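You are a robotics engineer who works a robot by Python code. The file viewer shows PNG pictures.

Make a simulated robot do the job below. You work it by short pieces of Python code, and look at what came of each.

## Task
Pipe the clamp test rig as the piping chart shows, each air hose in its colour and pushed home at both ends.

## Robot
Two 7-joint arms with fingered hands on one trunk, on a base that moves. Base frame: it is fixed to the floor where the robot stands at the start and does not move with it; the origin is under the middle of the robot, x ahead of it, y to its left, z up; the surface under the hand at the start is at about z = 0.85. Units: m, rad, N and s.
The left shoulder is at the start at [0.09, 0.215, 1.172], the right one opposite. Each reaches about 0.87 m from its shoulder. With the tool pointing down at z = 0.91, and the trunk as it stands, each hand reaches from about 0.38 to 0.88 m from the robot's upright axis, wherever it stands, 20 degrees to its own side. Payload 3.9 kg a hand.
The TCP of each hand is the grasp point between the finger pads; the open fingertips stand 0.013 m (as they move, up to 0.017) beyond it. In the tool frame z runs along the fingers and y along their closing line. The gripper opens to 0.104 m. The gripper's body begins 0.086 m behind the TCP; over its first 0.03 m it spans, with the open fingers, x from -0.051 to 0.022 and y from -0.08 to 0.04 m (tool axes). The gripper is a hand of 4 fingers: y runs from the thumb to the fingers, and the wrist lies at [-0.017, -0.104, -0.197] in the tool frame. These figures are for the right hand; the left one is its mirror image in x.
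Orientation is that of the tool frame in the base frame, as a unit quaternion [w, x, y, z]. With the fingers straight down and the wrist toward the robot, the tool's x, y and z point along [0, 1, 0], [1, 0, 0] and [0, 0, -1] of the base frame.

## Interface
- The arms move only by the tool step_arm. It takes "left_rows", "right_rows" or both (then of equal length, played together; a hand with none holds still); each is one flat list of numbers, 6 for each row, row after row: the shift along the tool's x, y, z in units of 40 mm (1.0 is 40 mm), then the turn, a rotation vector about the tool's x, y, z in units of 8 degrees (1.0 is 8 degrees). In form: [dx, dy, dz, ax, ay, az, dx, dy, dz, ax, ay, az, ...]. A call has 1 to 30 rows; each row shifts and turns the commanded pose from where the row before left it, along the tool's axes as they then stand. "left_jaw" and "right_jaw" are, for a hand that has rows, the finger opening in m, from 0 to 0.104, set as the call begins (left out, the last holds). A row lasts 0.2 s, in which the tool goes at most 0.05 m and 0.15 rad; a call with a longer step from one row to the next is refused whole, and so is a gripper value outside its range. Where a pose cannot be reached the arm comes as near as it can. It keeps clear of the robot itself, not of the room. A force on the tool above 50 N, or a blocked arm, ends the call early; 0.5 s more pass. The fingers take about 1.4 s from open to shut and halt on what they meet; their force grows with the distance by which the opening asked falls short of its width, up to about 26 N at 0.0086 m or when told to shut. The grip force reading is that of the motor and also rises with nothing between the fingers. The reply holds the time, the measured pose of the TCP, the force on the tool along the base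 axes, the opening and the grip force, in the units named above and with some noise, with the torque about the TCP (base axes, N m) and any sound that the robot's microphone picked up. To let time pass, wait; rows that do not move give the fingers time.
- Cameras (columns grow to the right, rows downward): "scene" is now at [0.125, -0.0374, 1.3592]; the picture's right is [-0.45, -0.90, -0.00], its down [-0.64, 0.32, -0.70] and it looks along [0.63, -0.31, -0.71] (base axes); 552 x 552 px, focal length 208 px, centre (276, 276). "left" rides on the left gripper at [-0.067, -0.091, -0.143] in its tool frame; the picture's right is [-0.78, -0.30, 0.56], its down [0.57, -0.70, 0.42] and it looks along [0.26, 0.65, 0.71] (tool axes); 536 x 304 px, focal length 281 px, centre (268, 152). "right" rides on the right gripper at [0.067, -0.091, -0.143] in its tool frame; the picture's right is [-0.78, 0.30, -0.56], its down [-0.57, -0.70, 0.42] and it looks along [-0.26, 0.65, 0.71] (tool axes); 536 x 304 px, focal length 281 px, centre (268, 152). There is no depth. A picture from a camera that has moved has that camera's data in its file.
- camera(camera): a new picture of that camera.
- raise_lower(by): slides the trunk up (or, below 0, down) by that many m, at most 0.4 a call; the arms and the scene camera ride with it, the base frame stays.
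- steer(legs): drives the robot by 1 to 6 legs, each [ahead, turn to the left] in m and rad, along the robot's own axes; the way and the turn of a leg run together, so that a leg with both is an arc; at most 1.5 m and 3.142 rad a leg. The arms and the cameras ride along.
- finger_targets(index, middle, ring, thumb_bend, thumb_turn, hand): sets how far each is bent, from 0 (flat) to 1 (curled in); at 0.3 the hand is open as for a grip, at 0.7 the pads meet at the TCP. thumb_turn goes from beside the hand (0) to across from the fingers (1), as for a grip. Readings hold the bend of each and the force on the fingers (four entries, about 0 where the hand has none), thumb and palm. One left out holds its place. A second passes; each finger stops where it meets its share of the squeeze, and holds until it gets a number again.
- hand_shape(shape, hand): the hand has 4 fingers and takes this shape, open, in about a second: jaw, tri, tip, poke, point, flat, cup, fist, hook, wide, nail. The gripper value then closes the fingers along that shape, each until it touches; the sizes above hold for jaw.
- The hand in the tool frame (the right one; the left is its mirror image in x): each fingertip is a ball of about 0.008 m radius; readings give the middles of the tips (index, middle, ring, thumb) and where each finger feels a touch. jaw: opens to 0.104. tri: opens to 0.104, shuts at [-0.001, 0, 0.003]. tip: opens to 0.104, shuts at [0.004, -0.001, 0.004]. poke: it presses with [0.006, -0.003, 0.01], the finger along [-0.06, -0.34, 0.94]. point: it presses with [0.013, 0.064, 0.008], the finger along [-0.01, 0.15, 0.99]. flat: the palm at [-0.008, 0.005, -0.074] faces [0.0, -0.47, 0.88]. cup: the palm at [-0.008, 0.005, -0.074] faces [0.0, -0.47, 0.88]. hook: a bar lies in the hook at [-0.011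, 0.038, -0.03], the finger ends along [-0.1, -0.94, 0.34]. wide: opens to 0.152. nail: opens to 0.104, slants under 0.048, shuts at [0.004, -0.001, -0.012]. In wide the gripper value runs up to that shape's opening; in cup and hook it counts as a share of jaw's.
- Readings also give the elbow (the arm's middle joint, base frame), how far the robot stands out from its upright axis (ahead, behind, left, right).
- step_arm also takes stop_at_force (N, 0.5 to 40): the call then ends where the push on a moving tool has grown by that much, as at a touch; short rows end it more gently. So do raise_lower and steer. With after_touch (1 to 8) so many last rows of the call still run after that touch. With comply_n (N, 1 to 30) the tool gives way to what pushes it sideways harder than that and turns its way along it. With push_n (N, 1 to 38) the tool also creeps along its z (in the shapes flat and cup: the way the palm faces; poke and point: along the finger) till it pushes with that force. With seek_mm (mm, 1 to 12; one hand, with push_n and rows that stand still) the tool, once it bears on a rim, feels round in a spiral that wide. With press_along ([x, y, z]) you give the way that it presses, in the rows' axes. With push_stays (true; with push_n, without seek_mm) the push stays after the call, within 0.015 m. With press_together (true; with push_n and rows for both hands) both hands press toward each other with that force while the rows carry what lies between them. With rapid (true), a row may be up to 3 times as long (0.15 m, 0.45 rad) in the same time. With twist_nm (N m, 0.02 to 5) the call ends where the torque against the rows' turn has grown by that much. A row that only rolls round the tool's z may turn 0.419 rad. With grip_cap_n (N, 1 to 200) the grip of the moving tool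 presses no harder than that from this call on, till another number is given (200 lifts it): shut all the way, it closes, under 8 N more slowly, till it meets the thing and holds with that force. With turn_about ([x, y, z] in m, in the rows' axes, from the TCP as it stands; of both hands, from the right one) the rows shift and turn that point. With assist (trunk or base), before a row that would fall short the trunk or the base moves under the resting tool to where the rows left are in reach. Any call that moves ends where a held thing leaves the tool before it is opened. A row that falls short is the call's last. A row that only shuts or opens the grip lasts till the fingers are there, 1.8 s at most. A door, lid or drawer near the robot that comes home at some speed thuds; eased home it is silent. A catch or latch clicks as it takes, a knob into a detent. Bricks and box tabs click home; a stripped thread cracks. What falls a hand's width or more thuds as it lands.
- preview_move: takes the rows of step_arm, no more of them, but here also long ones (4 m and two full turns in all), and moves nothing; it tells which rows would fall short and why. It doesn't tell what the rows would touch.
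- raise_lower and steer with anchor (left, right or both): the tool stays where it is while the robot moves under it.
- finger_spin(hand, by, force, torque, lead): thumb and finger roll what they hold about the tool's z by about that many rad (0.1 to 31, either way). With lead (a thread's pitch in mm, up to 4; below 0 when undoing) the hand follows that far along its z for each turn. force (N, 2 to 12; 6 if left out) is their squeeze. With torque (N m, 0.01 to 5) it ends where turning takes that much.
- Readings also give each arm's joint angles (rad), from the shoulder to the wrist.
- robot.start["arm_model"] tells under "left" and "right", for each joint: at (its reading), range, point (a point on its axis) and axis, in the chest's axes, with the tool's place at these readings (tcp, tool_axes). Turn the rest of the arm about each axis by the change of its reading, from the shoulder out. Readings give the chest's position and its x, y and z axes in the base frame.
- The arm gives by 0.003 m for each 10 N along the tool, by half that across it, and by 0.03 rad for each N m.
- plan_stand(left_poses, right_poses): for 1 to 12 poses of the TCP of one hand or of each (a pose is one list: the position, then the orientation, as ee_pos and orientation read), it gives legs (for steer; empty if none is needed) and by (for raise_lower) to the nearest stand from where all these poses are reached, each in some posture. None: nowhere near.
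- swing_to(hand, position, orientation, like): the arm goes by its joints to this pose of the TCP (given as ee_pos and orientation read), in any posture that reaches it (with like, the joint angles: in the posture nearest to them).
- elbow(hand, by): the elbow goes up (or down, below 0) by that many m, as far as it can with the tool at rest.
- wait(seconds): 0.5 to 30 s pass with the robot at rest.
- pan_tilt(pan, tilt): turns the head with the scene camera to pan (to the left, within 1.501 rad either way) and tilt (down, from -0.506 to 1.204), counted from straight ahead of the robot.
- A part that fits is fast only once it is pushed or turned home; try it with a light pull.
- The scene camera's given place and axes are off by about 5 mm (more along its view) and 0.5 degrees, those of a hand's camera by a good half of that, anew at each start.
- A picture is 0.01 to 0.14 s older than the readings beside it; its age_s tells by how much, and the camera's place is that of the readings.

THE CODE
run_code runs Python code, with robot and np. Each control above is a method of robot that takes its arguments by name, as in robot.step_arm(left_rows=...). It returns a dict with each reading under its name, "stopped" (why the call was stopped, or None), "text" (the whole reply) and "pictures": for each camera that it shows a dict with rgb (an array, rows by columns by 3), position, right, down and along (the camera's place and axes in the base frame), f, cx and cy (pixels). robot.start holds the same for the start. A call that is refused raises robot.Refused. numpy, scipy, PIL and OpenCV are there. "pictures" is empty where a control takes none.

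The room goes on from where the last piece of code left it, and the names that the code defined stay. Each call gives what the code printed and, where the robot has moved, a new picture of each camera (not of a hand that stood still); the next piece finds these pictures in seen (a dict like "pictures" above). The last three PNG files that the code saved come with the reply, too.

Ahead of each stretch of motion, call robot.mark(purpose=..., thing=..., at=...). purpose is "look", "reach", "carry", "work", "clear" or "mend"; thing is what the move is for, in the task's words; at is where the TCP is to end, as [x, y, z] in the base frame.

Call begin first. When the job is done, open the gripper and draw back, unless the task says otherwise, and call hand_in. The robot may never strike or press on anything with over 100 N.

Request:
begin()

```text
The code runs in /workdir/runs/start0.
t: 0.0
left_ee_pos: [0.6051, -0.0389, 1.1267]
left_orientation: [0.0, 0.707, 0.707, 0.0]
left_force: [0.7, -0.6, 0.0]
left_wrist_torque: [0.0, 0.0, -0.03]
left_opening: 0.1037
left_grasp_force: 0.1
left_shape: jaw
left_bend: [0.3, 0.3, 0.3, 0.3, 0.98]
left_finger forces: [0.1, 0.1, 0.0, 0.0, 0.1, 0.0]
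left_fingertips: [[-0.0116, 0.0591, 0.0035], [0.0107, 0.0601, 0.0042], [0.0349, 0.0601, 0.0002], [-0.0003, -0.0604, 0.0012]]
left_joint angles: [1.829, 0.733, -1.253, 1.353, -1.803, 1.438, -2.114]
left_elbow: [0.355, 0.2803, 1.2771]
right_ee_pos: [0.4143, -0.467, 1.1829]
right_orientation: [0.0, 0.707, 0.707, -0.001]
right_force: [0.4, 0.4, 0.2]
right_wrist_torque: [0.01, 0.0, -0.02]
right_opening: 0.1034
right_grasp_force: 0.0
right_shape: jaw
right_bend: [0.3, 0.3, 0.3, 0.3, 0.98]
right_finger forces: [0.0, 0.1, 0.0, 0.0, 0.0, 0.0]
right_fingertips: [[0.0122, 0.0592, 0.0027], [-0.0109, 0.0603, 0.0039], [-0.0343, 0.0588, 0.0005], [-0.0003, -0.0598, 0.001]]
right_joint angles: [0.11, 1.288, 0.806, 2.087, 1.456, -1.908, 0.342]
right_elbow: [0.1073, -0.507, 1.0874]
trunk travel left (down, up): [-0.6, 0.34]
robot x, y, heading: [0.0022, -0.0019, 0.003]
stands out: [0.682, 0.243, 0.349, 0.575]
chest position: [0.0002, -0.0013, 1.148]
chest axes: [[1.0, 0.0, -0.0002], [0.0, 1.0, 0.0002], [0.0002, -0.0002, 1.0]]
head pan, tilt: [-0.463, 0.792]
at 0 s; pictures: scene, right, left
```

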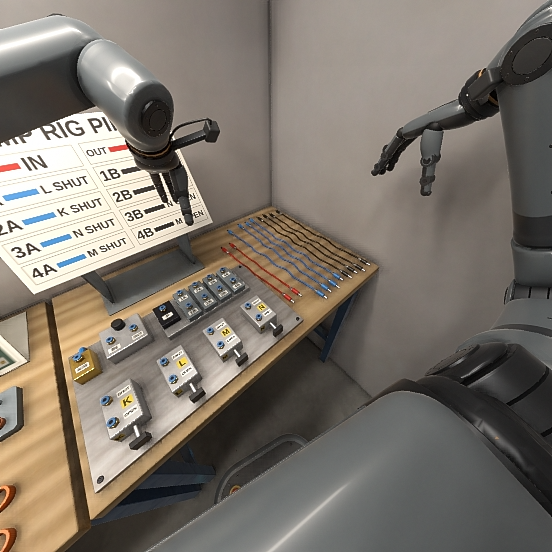

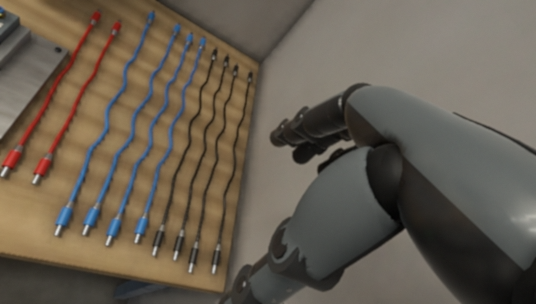

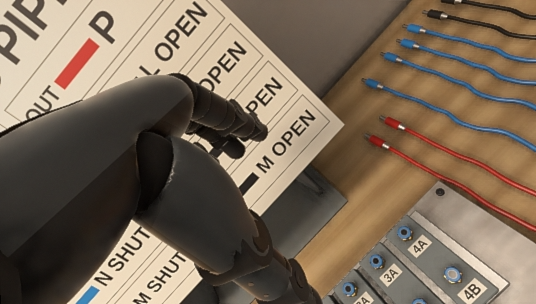

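```python
import numpy as np, cv2, json, os
from PIL import Image
print(os.getcwd())
S=robot.start
print(S.keys())
for k,v in S.items():
    if k not in('pictures','text'): print(k,v)
for c,p in S['pictures'].items():
    print(c,{k:(v if k!='rgb' else v.shape) for k,v in p.items()})
def up(p,name,box=None,s=3):
    im=p['rgb'] if isinstance(p,dict) else p
    if box: im=im[box[1]:box[3],box[0]:box[2]]
    im=cv2.resize(np.ascontiguousarray(im),None,fx=s,fy=s,interpolation=cv2.INTER_CUBIC)
    Image.fromarray(im).save(name)
up(S['pictures']['scene'],'a.png',(0,100,400,520),3)
up(S['pictures']['left'],'b.png',None,2)
up(S['pictures']['right'],'c.png',None,2)
```

```text
/workdir/runs/start0
dict_keys(['stopped', 'text', 't', 'left_ee_pos', 'left_orientation', 'left_force', 'left_wrist_torque', 'left_opening', 'left_grasp_force', 'left_shape', 'left_bend', 'left_finger forces', 'left_fingertips', 'left_joint angles', 'left_elbow', 'right_ee_pos', 'right_orientation', 'right_force', 'right_wrist_torque', 'right_opening', 'right_grasp_force', 'right_shape', 'right_bend', 'right_finger forces', 'right_fingertips', 'right_joint angles', 'right_elbow', 'trunk travel left (down, up)', 'robot x, y, heading', 'stands out', 'chest position', 'chest axes', 'head pan, tilt', 'pictures', 'arm_model'])
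stopped None
t 0.0
left_ee_pos [0.6051, -0.0389, 1.1267]
left_orientation [0.0, 0.707, 0.707, 0.0]
left_force [0.7, -0.6, 0.0]
left_wrist_torque [0.0, 0.0, -0.03]
left_opening 0.1037
left_grasp_force 0.1
left_shape jaw
left_bend [0.3, 0.3, 0.3, 0.3, 0.98]
left_finger forces [0.1, 0.1, 0.0, 0.0, 0.1, 0.0]
left_fingertips [[-0.0116, 0.0591, 0.0035], [0.0107, 0.0601, 0.0042], [0.0349, 0.0601, 0.0002], [-0.0003, -0.0604, 0.0012]]
left_joint angles [1.829, 0.733, -1.253, 1.353, -1.803, 1.438, -2.114]
left_elbow [0.355, 0.2803, 1.2771]
right_ee_pos [0.4143, -0.467, 1.1829]
right_orientation [0.0, 0.707, 0.707, -0.001]
right_force [0.4, 0.4, 0.2]
right_wrist_torque [0.01, 0.0, -0.02]
right_opening 0.1034
right_grasp_force 0.0
right_shape jaw
right_bend [0.3, 0.3, 0.3, 0.3, 0.98]
right_finger forces [0.0, 0.1, 0.0, 0.0, 0.0, 0.0]
right_fingertips [[0.0122, 0.0592, 0.0027], [-0.0109, 0.0603, 0.0039], [-0.0343, 0.0588, 0.0005], [-0.0003, -0.0598, 0.001]]
right_joint angles [0.11, 1.288, 0.806, 2.087, 1.456, -1.908, 0.342]
right_elbow [0.1073, -0.507, 1.0874]
trunk travel left (down, up) [-0.6, 0.34]
robot x, y, heading [0.0022, -0.0019, 0.003]
stands out [0.682, 0.243, 0.349, 0.575]
chest position [0.0002, -0.0013, 1.148]
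chest axes [[1.0, 0.0, -0.0002], [0.0, 1.0, 0.0002], [0.0002, -0.0002, 1.0]]
head pan, tilt [-0.463, 0.792]
arm_model {'left': {'at': [1.82998, 0.73304, -1.25402, 1.35298, -1.8024, 1.43728, -2.11307], 'range': [[-1.15192, 2.96706], [-0.40143, 2.56563], [-2.56563, 2.56563], [0.03491, 2.51327], [-2.86234, 2.86234], [-2.00713, 2.00713], [-3.00197, 3.00197]], 'point': [[0.0698, 0.1537, 0.0001], [0.0897, 0.2156, 0.0247], [0.1658, 0.2444, 0.0548], [0.3525, 0.2836, 0.1287], [0.4292, 0.2067, 0.1601], [0.5002, -0.0219, 0.1753], [0.5333, -0.0219, 0.1313]], 'axis': [[0.0001, -0.9554, -0.2954], [-0.2564, -0.2855, 0.9234], [-0.8773, -0.3322, -0.3463], [0.3701, -0.0088, -0.929], [-0.488, 0.8491, -0.2024], [0.6845, 0.5161, 0.5149], [-0.6018, 0.0012, 0.7987]], 'slides': [False, False, False, False, False, False, False], 'tcp': [0.6046, -0.0389, -0.0213], 'tool_axes': [[0.0007, 1.0, -0.001], [1.0, -0.0007, 0.0], [0.0, -0.0011, -1.0]]}, 'right': {'at': [0.10978, 1.28735, 0.80652, 2.08654, 1.45595, -1.90782, 0.34139], 'range': [[-1.15192, 2.96706], [-0.40143, 2.56563], [-2.56563, 2.56563], [0.03491, 2.51327], [-2.86234, 2.86234], [-2.00713, 2.00713], [-3.00197, 3.00197]], 'point': [[0.0698, -0.1534, 0.0001], [0.0721, -0.2228, 0.0002], [0.0773, -0.306, -0.0237], [0.108, -0.5056, -0.057], [0.1745, -0.4986, 0.0342], [0.3094, -0.4833, 0.2319], [0.3425, -0.4833, 0.188]], 'axis': [[-0.0001, -0.9553, 0.2957], [-0.994, -0.0324, -0.1048], [0.0604, -0.9592, -0.2764], [-0.7809, -0.2178, 0.5855], [0.5111, 0.3161, 0.7993], [0.2674, -0.9422, 0.2017], [0.602, -0.0001, -0.7985]], 'slides': [False, False, False, False, False, False, False], 'tcp': [0.4139, -0.4666, 0.0354], 'tool_axes': [[0.0, 1.0, -0.0001], [1.0, 0.0, 0.0002], [0.0002, -0.0001, -1.0]]}}
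scene {'position': array([ 0.125 , -0.0374,  1.3592]), 'right': array([-4.457e-01, -8.952e-01, -1.000e-04]), 'down': array([-0.6377,  0.3175, -0.7018]), 'along': array([ 0.6283, -0.3127, -0.7124]), 'f': 207.8, 'cx': 276.0, 'cy': 276.0, 'age_s': 0.035, 'rgb': (552, 552, 3)}
right {'position': array([ 0.323 , -0.3997,  1.3241]), 'right': array([ 0.2985, -0.7762,  0.5553]), 'down': array([-0.7014, -0.573 , -0.424 ]), 'along': array([ 0.6473, -0.2629, -0.7155]), 'f': 281.4, 'cx': 268.0, 'cy': 152.0, 'age_s': 0.054, 'rgb': (304, 536, 3)}
left {'position': array([ 0.5154, -0.1057,  1.2702]), 'right': array([-0.2976, -0.7759, -0.5562]), 'down': array([-0.7012,  0.5731, -0.4241]), 'along': array([ 0.6478,  0.2638, -0.7146]), 'f': 281.4, 'cx': 268.0, 'cy': 152.0, 'age_s': 0.036, 'rgb': (304, 536, 3)}
at 0 s; pictures: a.png, b.png, c.png
```

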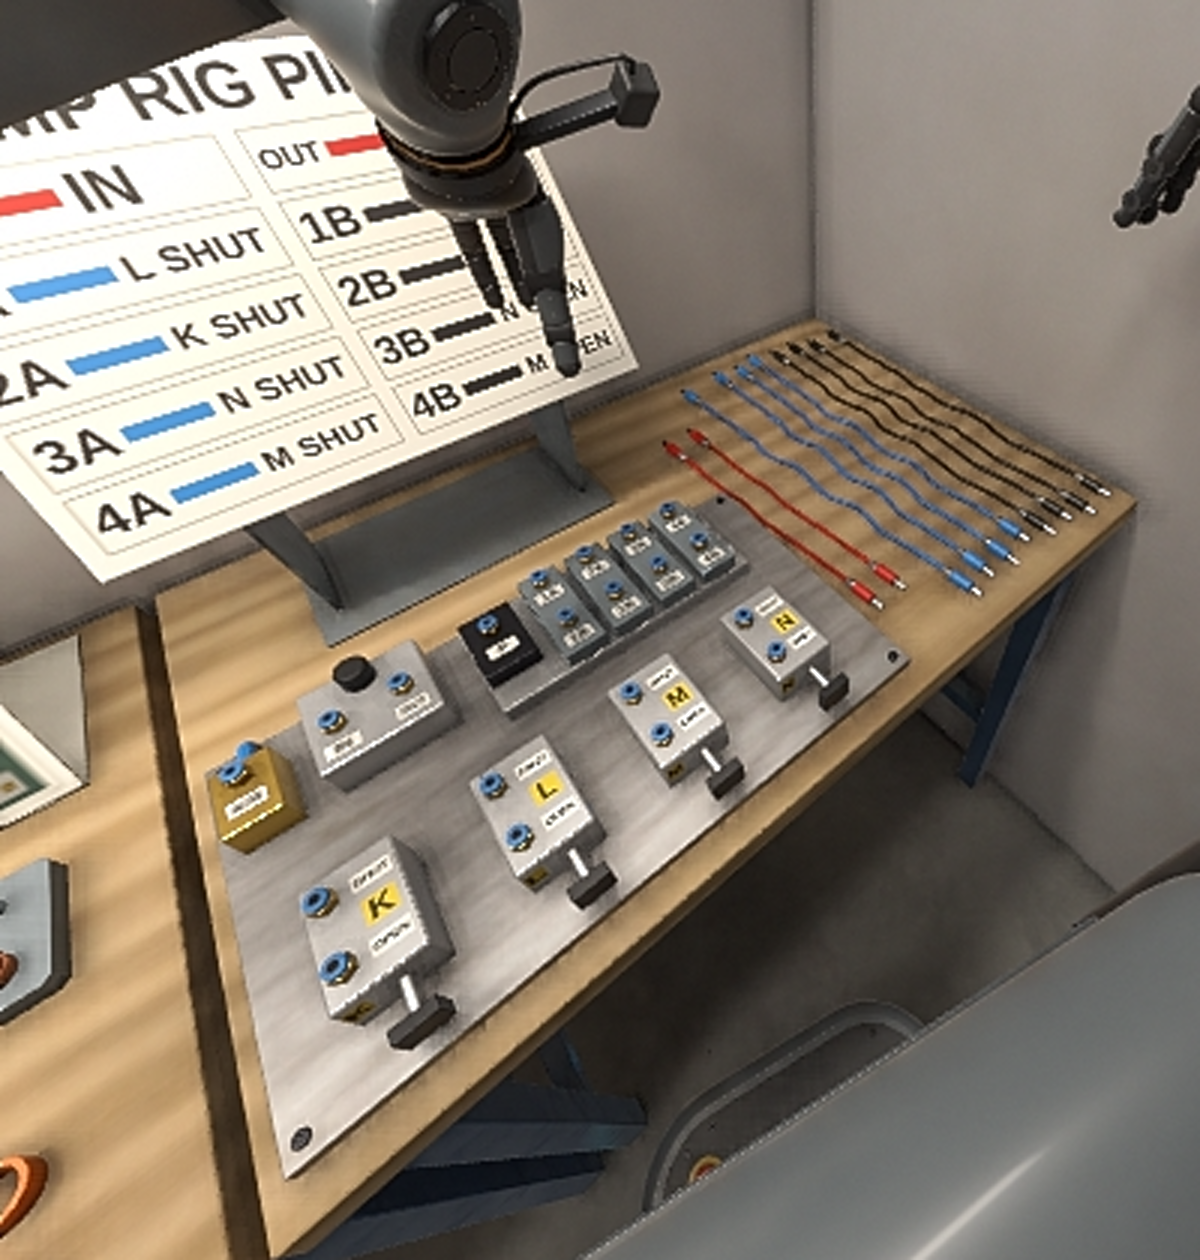

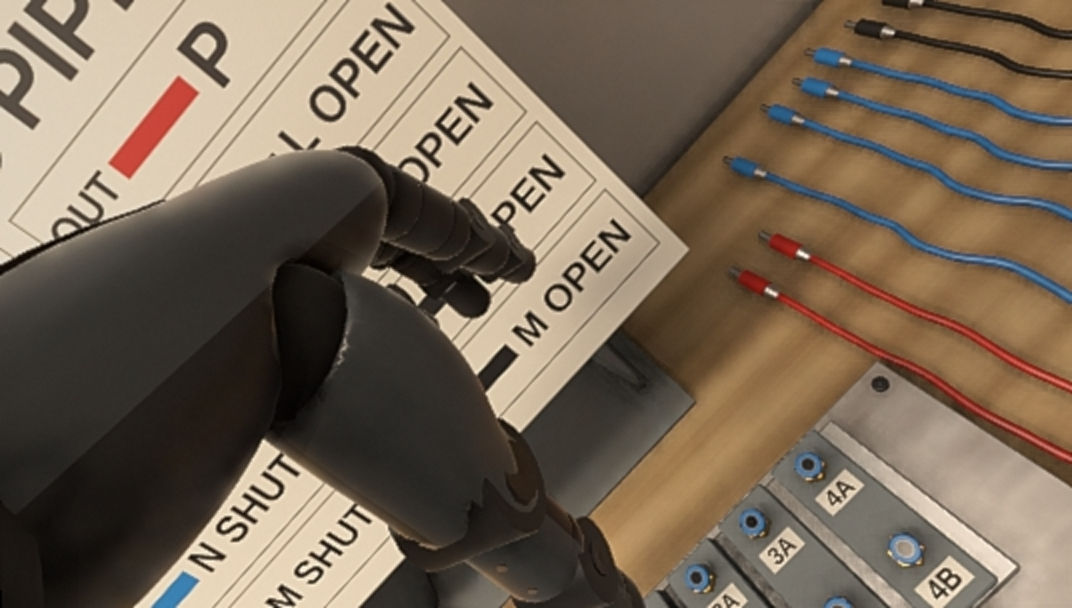

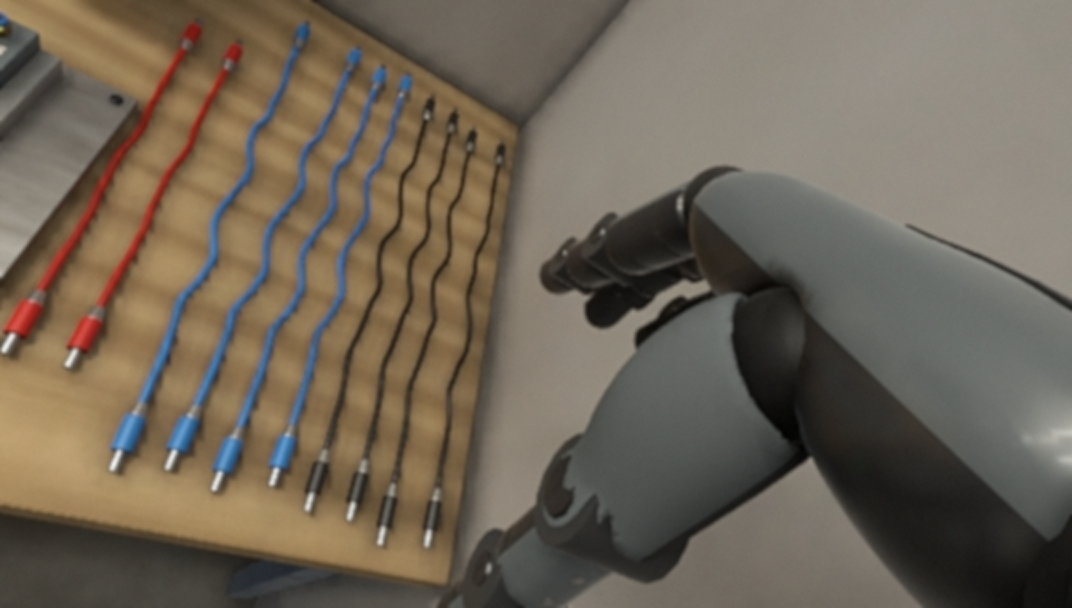

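```python
import time
from scipy.spatial.transform import Rotation as Rot
np.set_printoptions(precision=4,suppress=True,linewidth=160)
def ray(p,u,v):
    d=np.array(p['along'])+np.array(p['right'])*(u-p['cx'])/p['f']+np.array(p['down'])*(v-p['cy'])/p['f']
    return np.array(p['position']),d/np.linalg.norm(d)
def onz(p,u,v,z):
    o,d=ray(p,u,v); return o+d*(z-o[2])/d[2]
def proj(p,X):
    X=np.array(X,float)-np.array(p['position'])
    zz=X@np.array(p['along'])
    return np.stack([p['cx']+p['f']*(X@np.array(p['right']))/zz,p['cy']+p['f']*(X@np.array(p['down']))/zz],-1)
def tri(obs):
    A=np.zeros((3,3));b=np.zeros(3)
    for p,u,v in obs:
        o,d=ray(p,u,v);M=np.eye(3)-np.outer(d,d);A+=M;b+=M@o
    X=np.linalg.solve(A,b)
    return X,[np.round(proj(p,X)-[u,v],1) for p,u,v in obs]
P0=S['pictures']
sc,L0,R0=P0['scene'],P0['left'],P0['right']
print('4A',tri([(sc,668/3,100+511/3),(L0,808/2,465/2)]))
print('4B',tri([(sc,699/3,100+540/3),(L0,906/2,549/2)]))
print('screw',tri([(sc,720/3,100+499/3),(L0,880/2,384/2),(R0,117/2,100/2)]))
print('red1 far',tri([(sc,676/3,100+451/3),(L0,752/2,282/2),(R0,191/2,36/2)]))
print('red1 near',tri([(sc,863/3,100+593/3),(R0,24/2,319/2)]))
print('blue1 near',tri([(sc,961/3,100+580/3),(R0,128/2,433/2)]))
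print('corner',tri([(sc,1138/3,100+497/3),(R0,447/2,583/2)]))
def ortho(p,z,x0,x1,y0,y1,res=0.001):
    xs=np.arange(x1,x0,-res);ys=np.arange(y1,y0,-res)
    X,Y=np.meshgrid(xs,ys,indexing='ij')
    uv=proj(p,np.stack([X,Y,np.full_like(X,z)],-1)).astype(np.float32)
    im=cv2.remap(np.ascontiguousarray(p['rgb']),uv[...,0]-0.5,uv[...,1]-0.5,cv2.INTER_CUBIC)
    return im
def grid(im,x0,x1,y0,y1,res,step=0.05):
    im=im.copy()
    for x in np.arange(np.ceil(x0/step)*step,x1,step):
        r=int(round((x1-x)/res)); cv2.line(im,(0,r),(12,r),(255,255,0),1); cv2.putText(im,'%.2f'%x,(14,r+4),0,0.4,(255,255,0),1)
    for y in np.arange(np.ceil(y0/step)*step,y1,step):
        c=int(round((y1-y)/res)); cv2.line(im,(c,0),(c,12),(255,255,0),1); cv2.putText(im,'%.2f'%y,(c-16,24),0,0.4,(255,255,0),1)
    return im
b=(0.2,0.95,-0.8,0.45)
Image.fromarray(grid(ortho(sc,0.85,*b),*b,0.001)).save('a.png')
```

```text
4A (array([ 0.6117, -0.0924,  0.9164]), [array([-1.2,  0.1]), array([ 3.3, -0.9])])
4B (array([ 0.5556, -0.1079,  0.9186]), [array([-1.1,  0.2]), array([ 3.5, -0.8])])
screw (array([ 0.6432, -0.1559,  0.8745]), [array([-0.6,  1.5]), array([ 4.5, -0.5]), array([ 1.7, -3.1])])
red1 far (array([ 0.7592, -0.1365,  0.8678]), [array([-1. ,  1.4]), array([ 4.7, -0.5]), array([ 1.7, -3.3])])
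red1 near (array([ 0.4554, -0.242 ,  0.873 ]), [array([0.4, 0.4]), array([ 0.4, -1.3])])
blue1 near (array([ 0.424 , -0.3368,  0.8762]), [array([0.4, 0.3]), array([ 0.3, -1.3])])
corner (array([ 0.4344, -0.5853,  0.8797]), [array([0.3, 0.1]), array([-0. , -0.6])])
at 0 s; pictures: a.png
```

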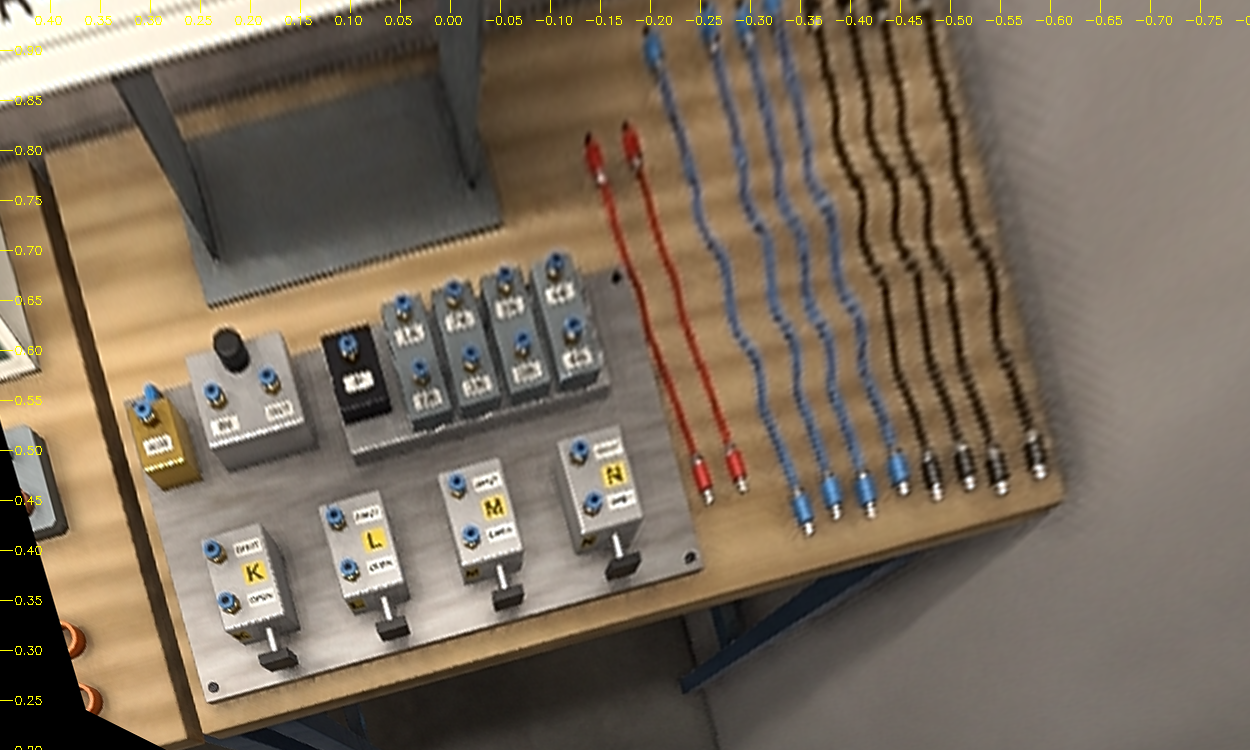

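```python
robot.mark(purpose="look",thing="piping chart and clamp test rig",at=[0.605,-0.039,1.127])
r=robot.pan_tilt(pan=0.25,tilt=0.75)
print(r['text'])
print(r['pictures'].keys())
sc2=robot.camera(camera='scene')['pictures']['scene']
print({k:v for k,v in sc2.items() if k!='rgb'})
up(sc2,'a.png',(100,50,500,450),3)
```

```text
t: 1.5
left_ee_pos: [0.6051, -0.0389, 1.1267]
left_orientation: [0.0, 0.707, 0.707, 0.0]
left_force: [0.4, -0.5, -0.7]
left_wrist_torque: [0.01, 0.0, -0.02]
left_opening: 0.1037
left_grasp_force: 0.0
left_shape: jaw
left_bend: [0.3, 0.3, 0.3, 0.3, 0.98]
left_finger forces: [0.0, 0.1, 0.0, 0.0, 0.1, 0.1]
left_fingertips: [[-0.0116, 0.0591, 0.0035], [0.0107, 0.0601, 0.0042], [0.0349, 0.0601, 0.0002], [-0.0003, -0.0604, 0.0012]]
left_joint angles: [1.829, 0.733, -1.253, 1.353, -1.803, 1.438, -2.114]
left_elbow: [0.355, 0.2803, 1.2771]
right_ee_pos: [0.4143, -0.467, 1.1829]
right_orientation: [0.0, 0.707, 0.707, -0.001]
right_force: [0.2, -0.4, 0.5]
right_wrist_torque: [0.01, 0.02, 0.0]
right_opening: 0.1034
right_grasp_force: 0.0
right_shape: jaw
right_bend: [0.3, 0.3, 0.3, 0.3, 0.98]
right_finger forces: [0.1, 0.0, 0.0, 0.0, 0.0, 0.1]
right_fingertips: [[0.0122, 0.0592, 0.0027], [-0.0109, 0.0603, 0.0039], [-0.0343, 0.0588, 0.0005], [-0.0003, -0.0598, 0.001]]
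right_joint angles: [0.11, 1.288, 0.806, 2.087, 1.456, -1.908, 0.342]
right_elbow: [0.1073, -0.507, 1.0874]
trunk travel left (down, up): [-0.6, 0.34]
robot x, y, heading: [0.0022, -0.0019, 0.003]
stands out: [0.682, 0.243, 0.349, 0.575]
chest position: [0.0002, -0.0013, 1.148]
chest axes: [[1.0, 0.0, -0.0002], [0.0, 1.0, 0.0002], [0.0002, -0.0002, 1.0]]
head pan, tilt: [0.248, 0.749]
dict_keys([])
{'position': array([0.1331, 0.0208, 1.3629]), 'right': array([ 0.2457, -0.9694, -0.0002]), 'down': array([-0.6601, -0.1671, -0.7324]), 'along': array([ 0.7099,  0.18  , -0.6809]), 'f': 207.8, 'cx': 276.0, 'cy': 276.0, 'age_s': 0.043}
at 1 s; pictures: scene, a.png
```

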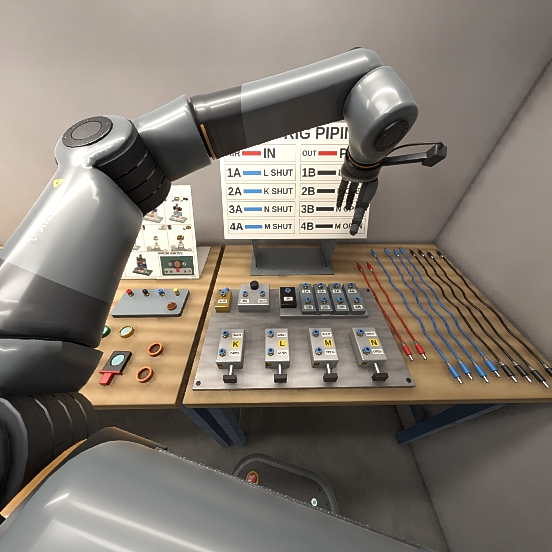

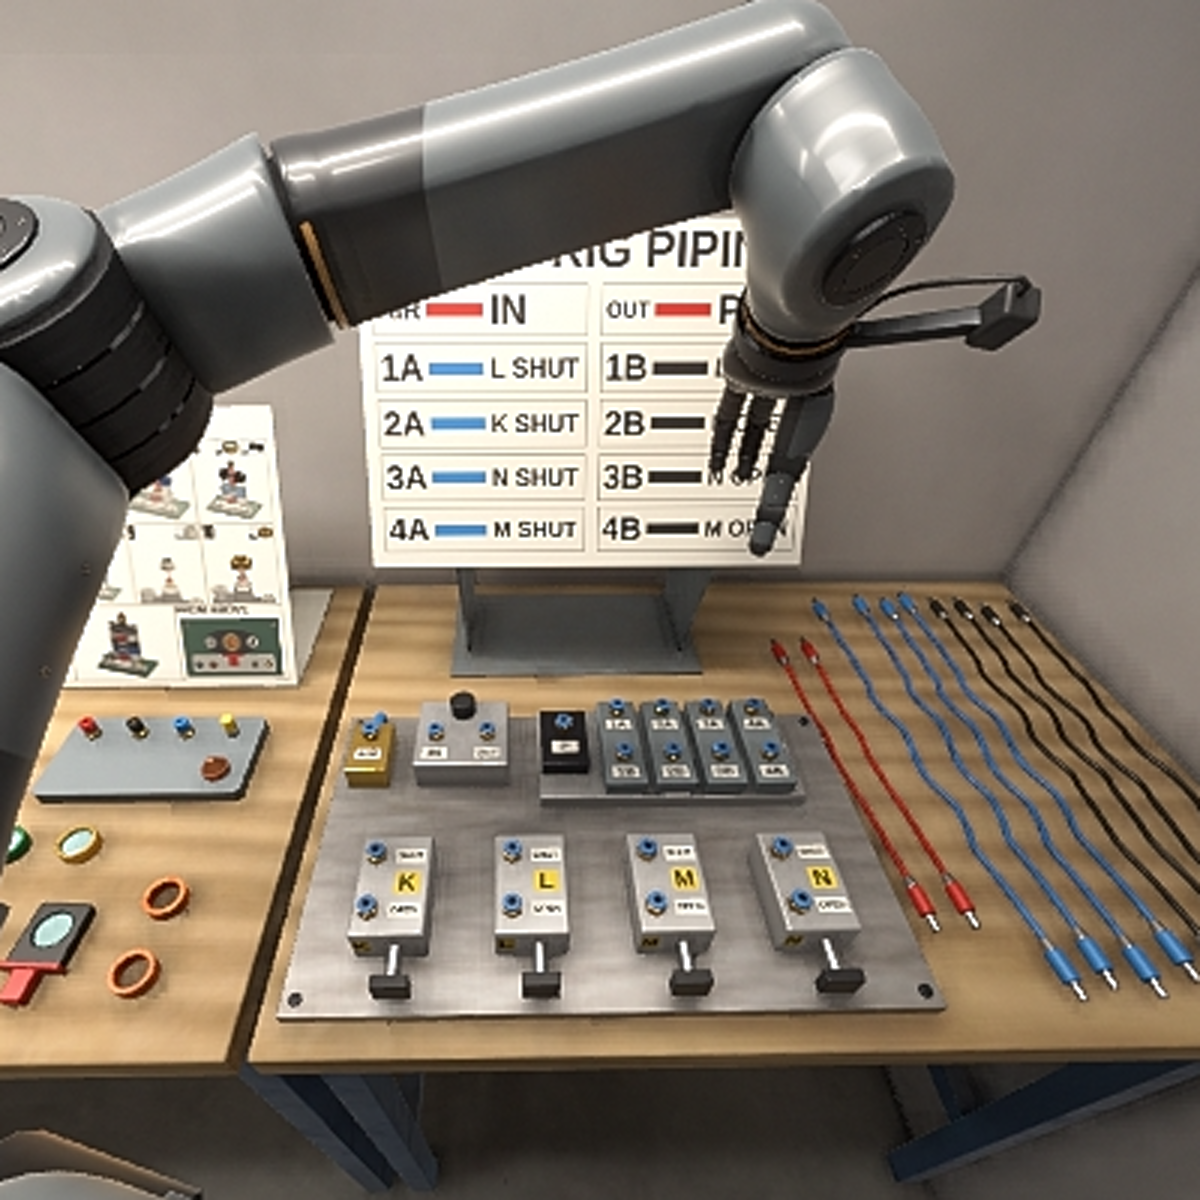

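```python
def avgcam(c,n=8):
    ps=[robot.camera(camera=c)['pictures'][c] for _ in range(n)]
    p=dict(ps[-1]); p['rgb']=np.mean([q['rgb'].astype(float) for q in ps],0).round().astype(np.uint8)
    p['all']=[np.r_[q['position'],q['along'],q['right']] for q in ps]
    return p
sc2=avgcam('scene'); L0b=avgcam('left'); R0b=avgcam('right')
print(np.std(sc2['all'],0),np.std(L0b['all'],0),np.std(R0b['all'],0))
r=robot.camera(camera='left'); print({k:v for k,v in r.items() if k not in('pictures',)})
up(sc2,'a.png',(190,265,430,400),6)
up(L0b,'b.png',(320,0,536,304),4)
up(R0b,'c.png',(0,0,270,304),4)
```

```text
[0. 0. 0. 0. 0. 0. 0. 0. 0.] [0. 0. 0. 0. 0. 0. 0. 0. 0.] [0. 0. 0. 0. 0. 0. 0. 0. 0.]
{'stopped': None, 'text': 'taken', 'taken': ''}
at 1 s; pictures: a.png, b.png, c.png
```

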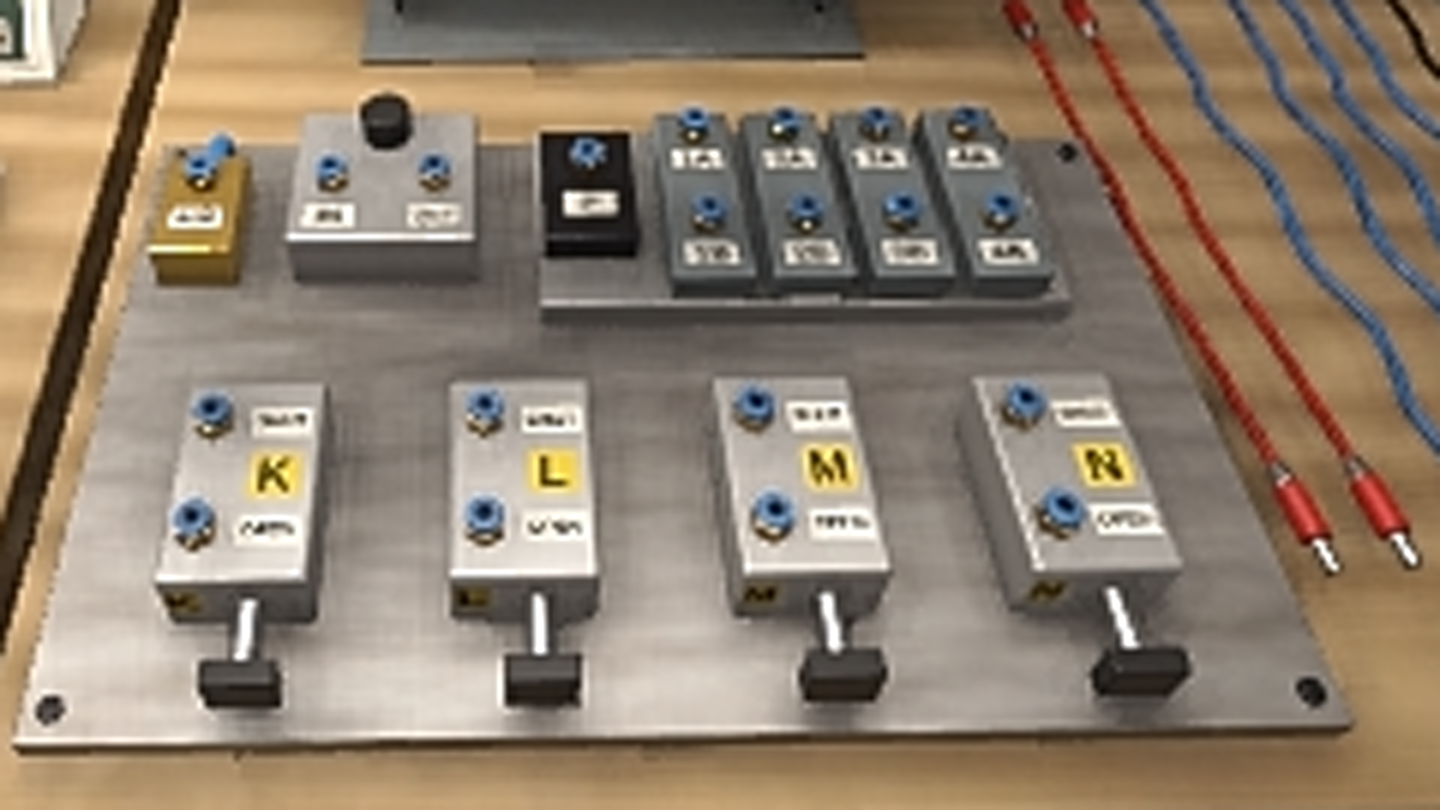

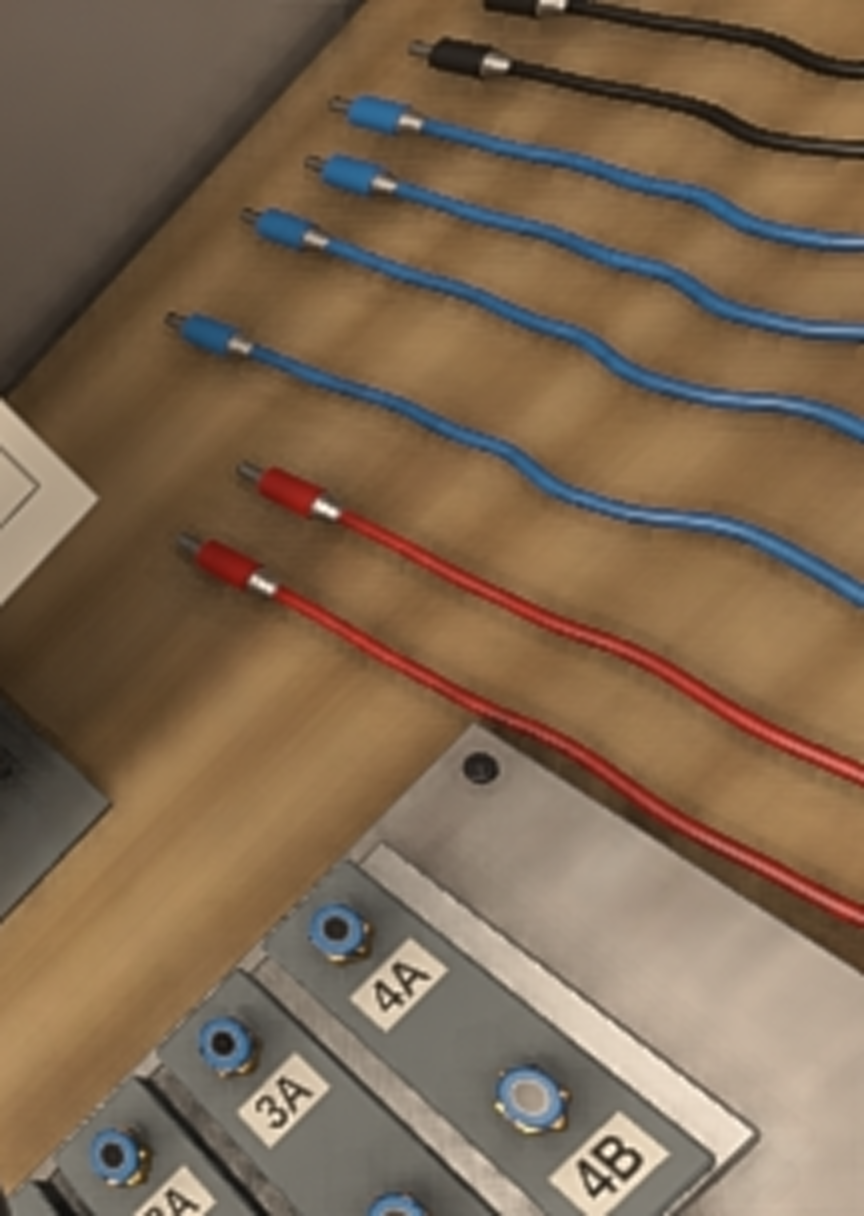

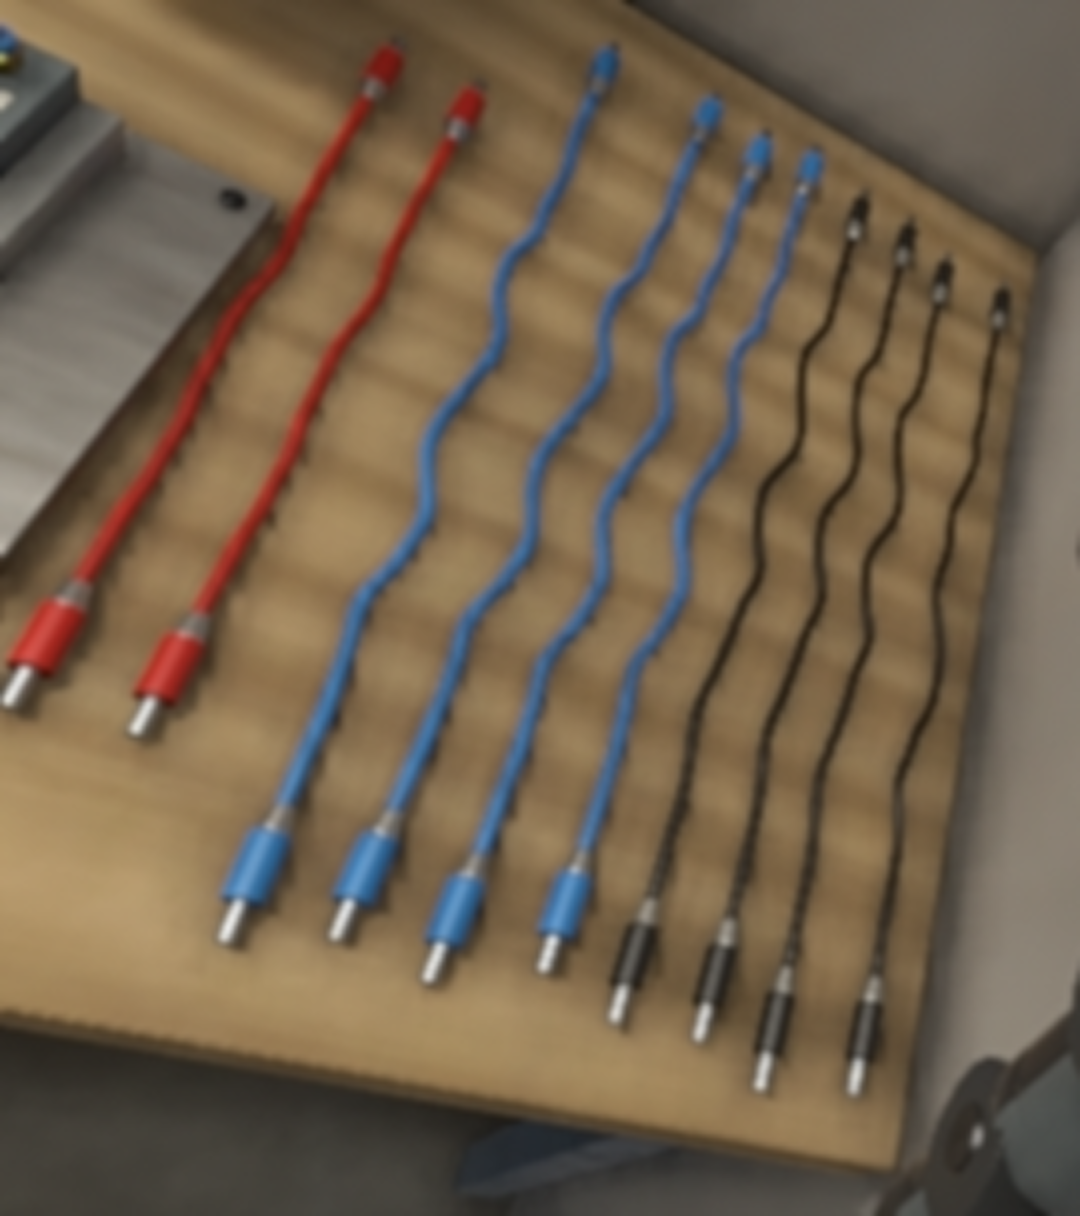

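```python
up(sc2,'a.png',(340,230,552,400),6)
up(sc,'b.png',(200,190,400,320),7)
up(sc,'c.png',(60,260,300,460),6)
```

```text
at 1 s; pictures: a.png, b.png, c.png
```

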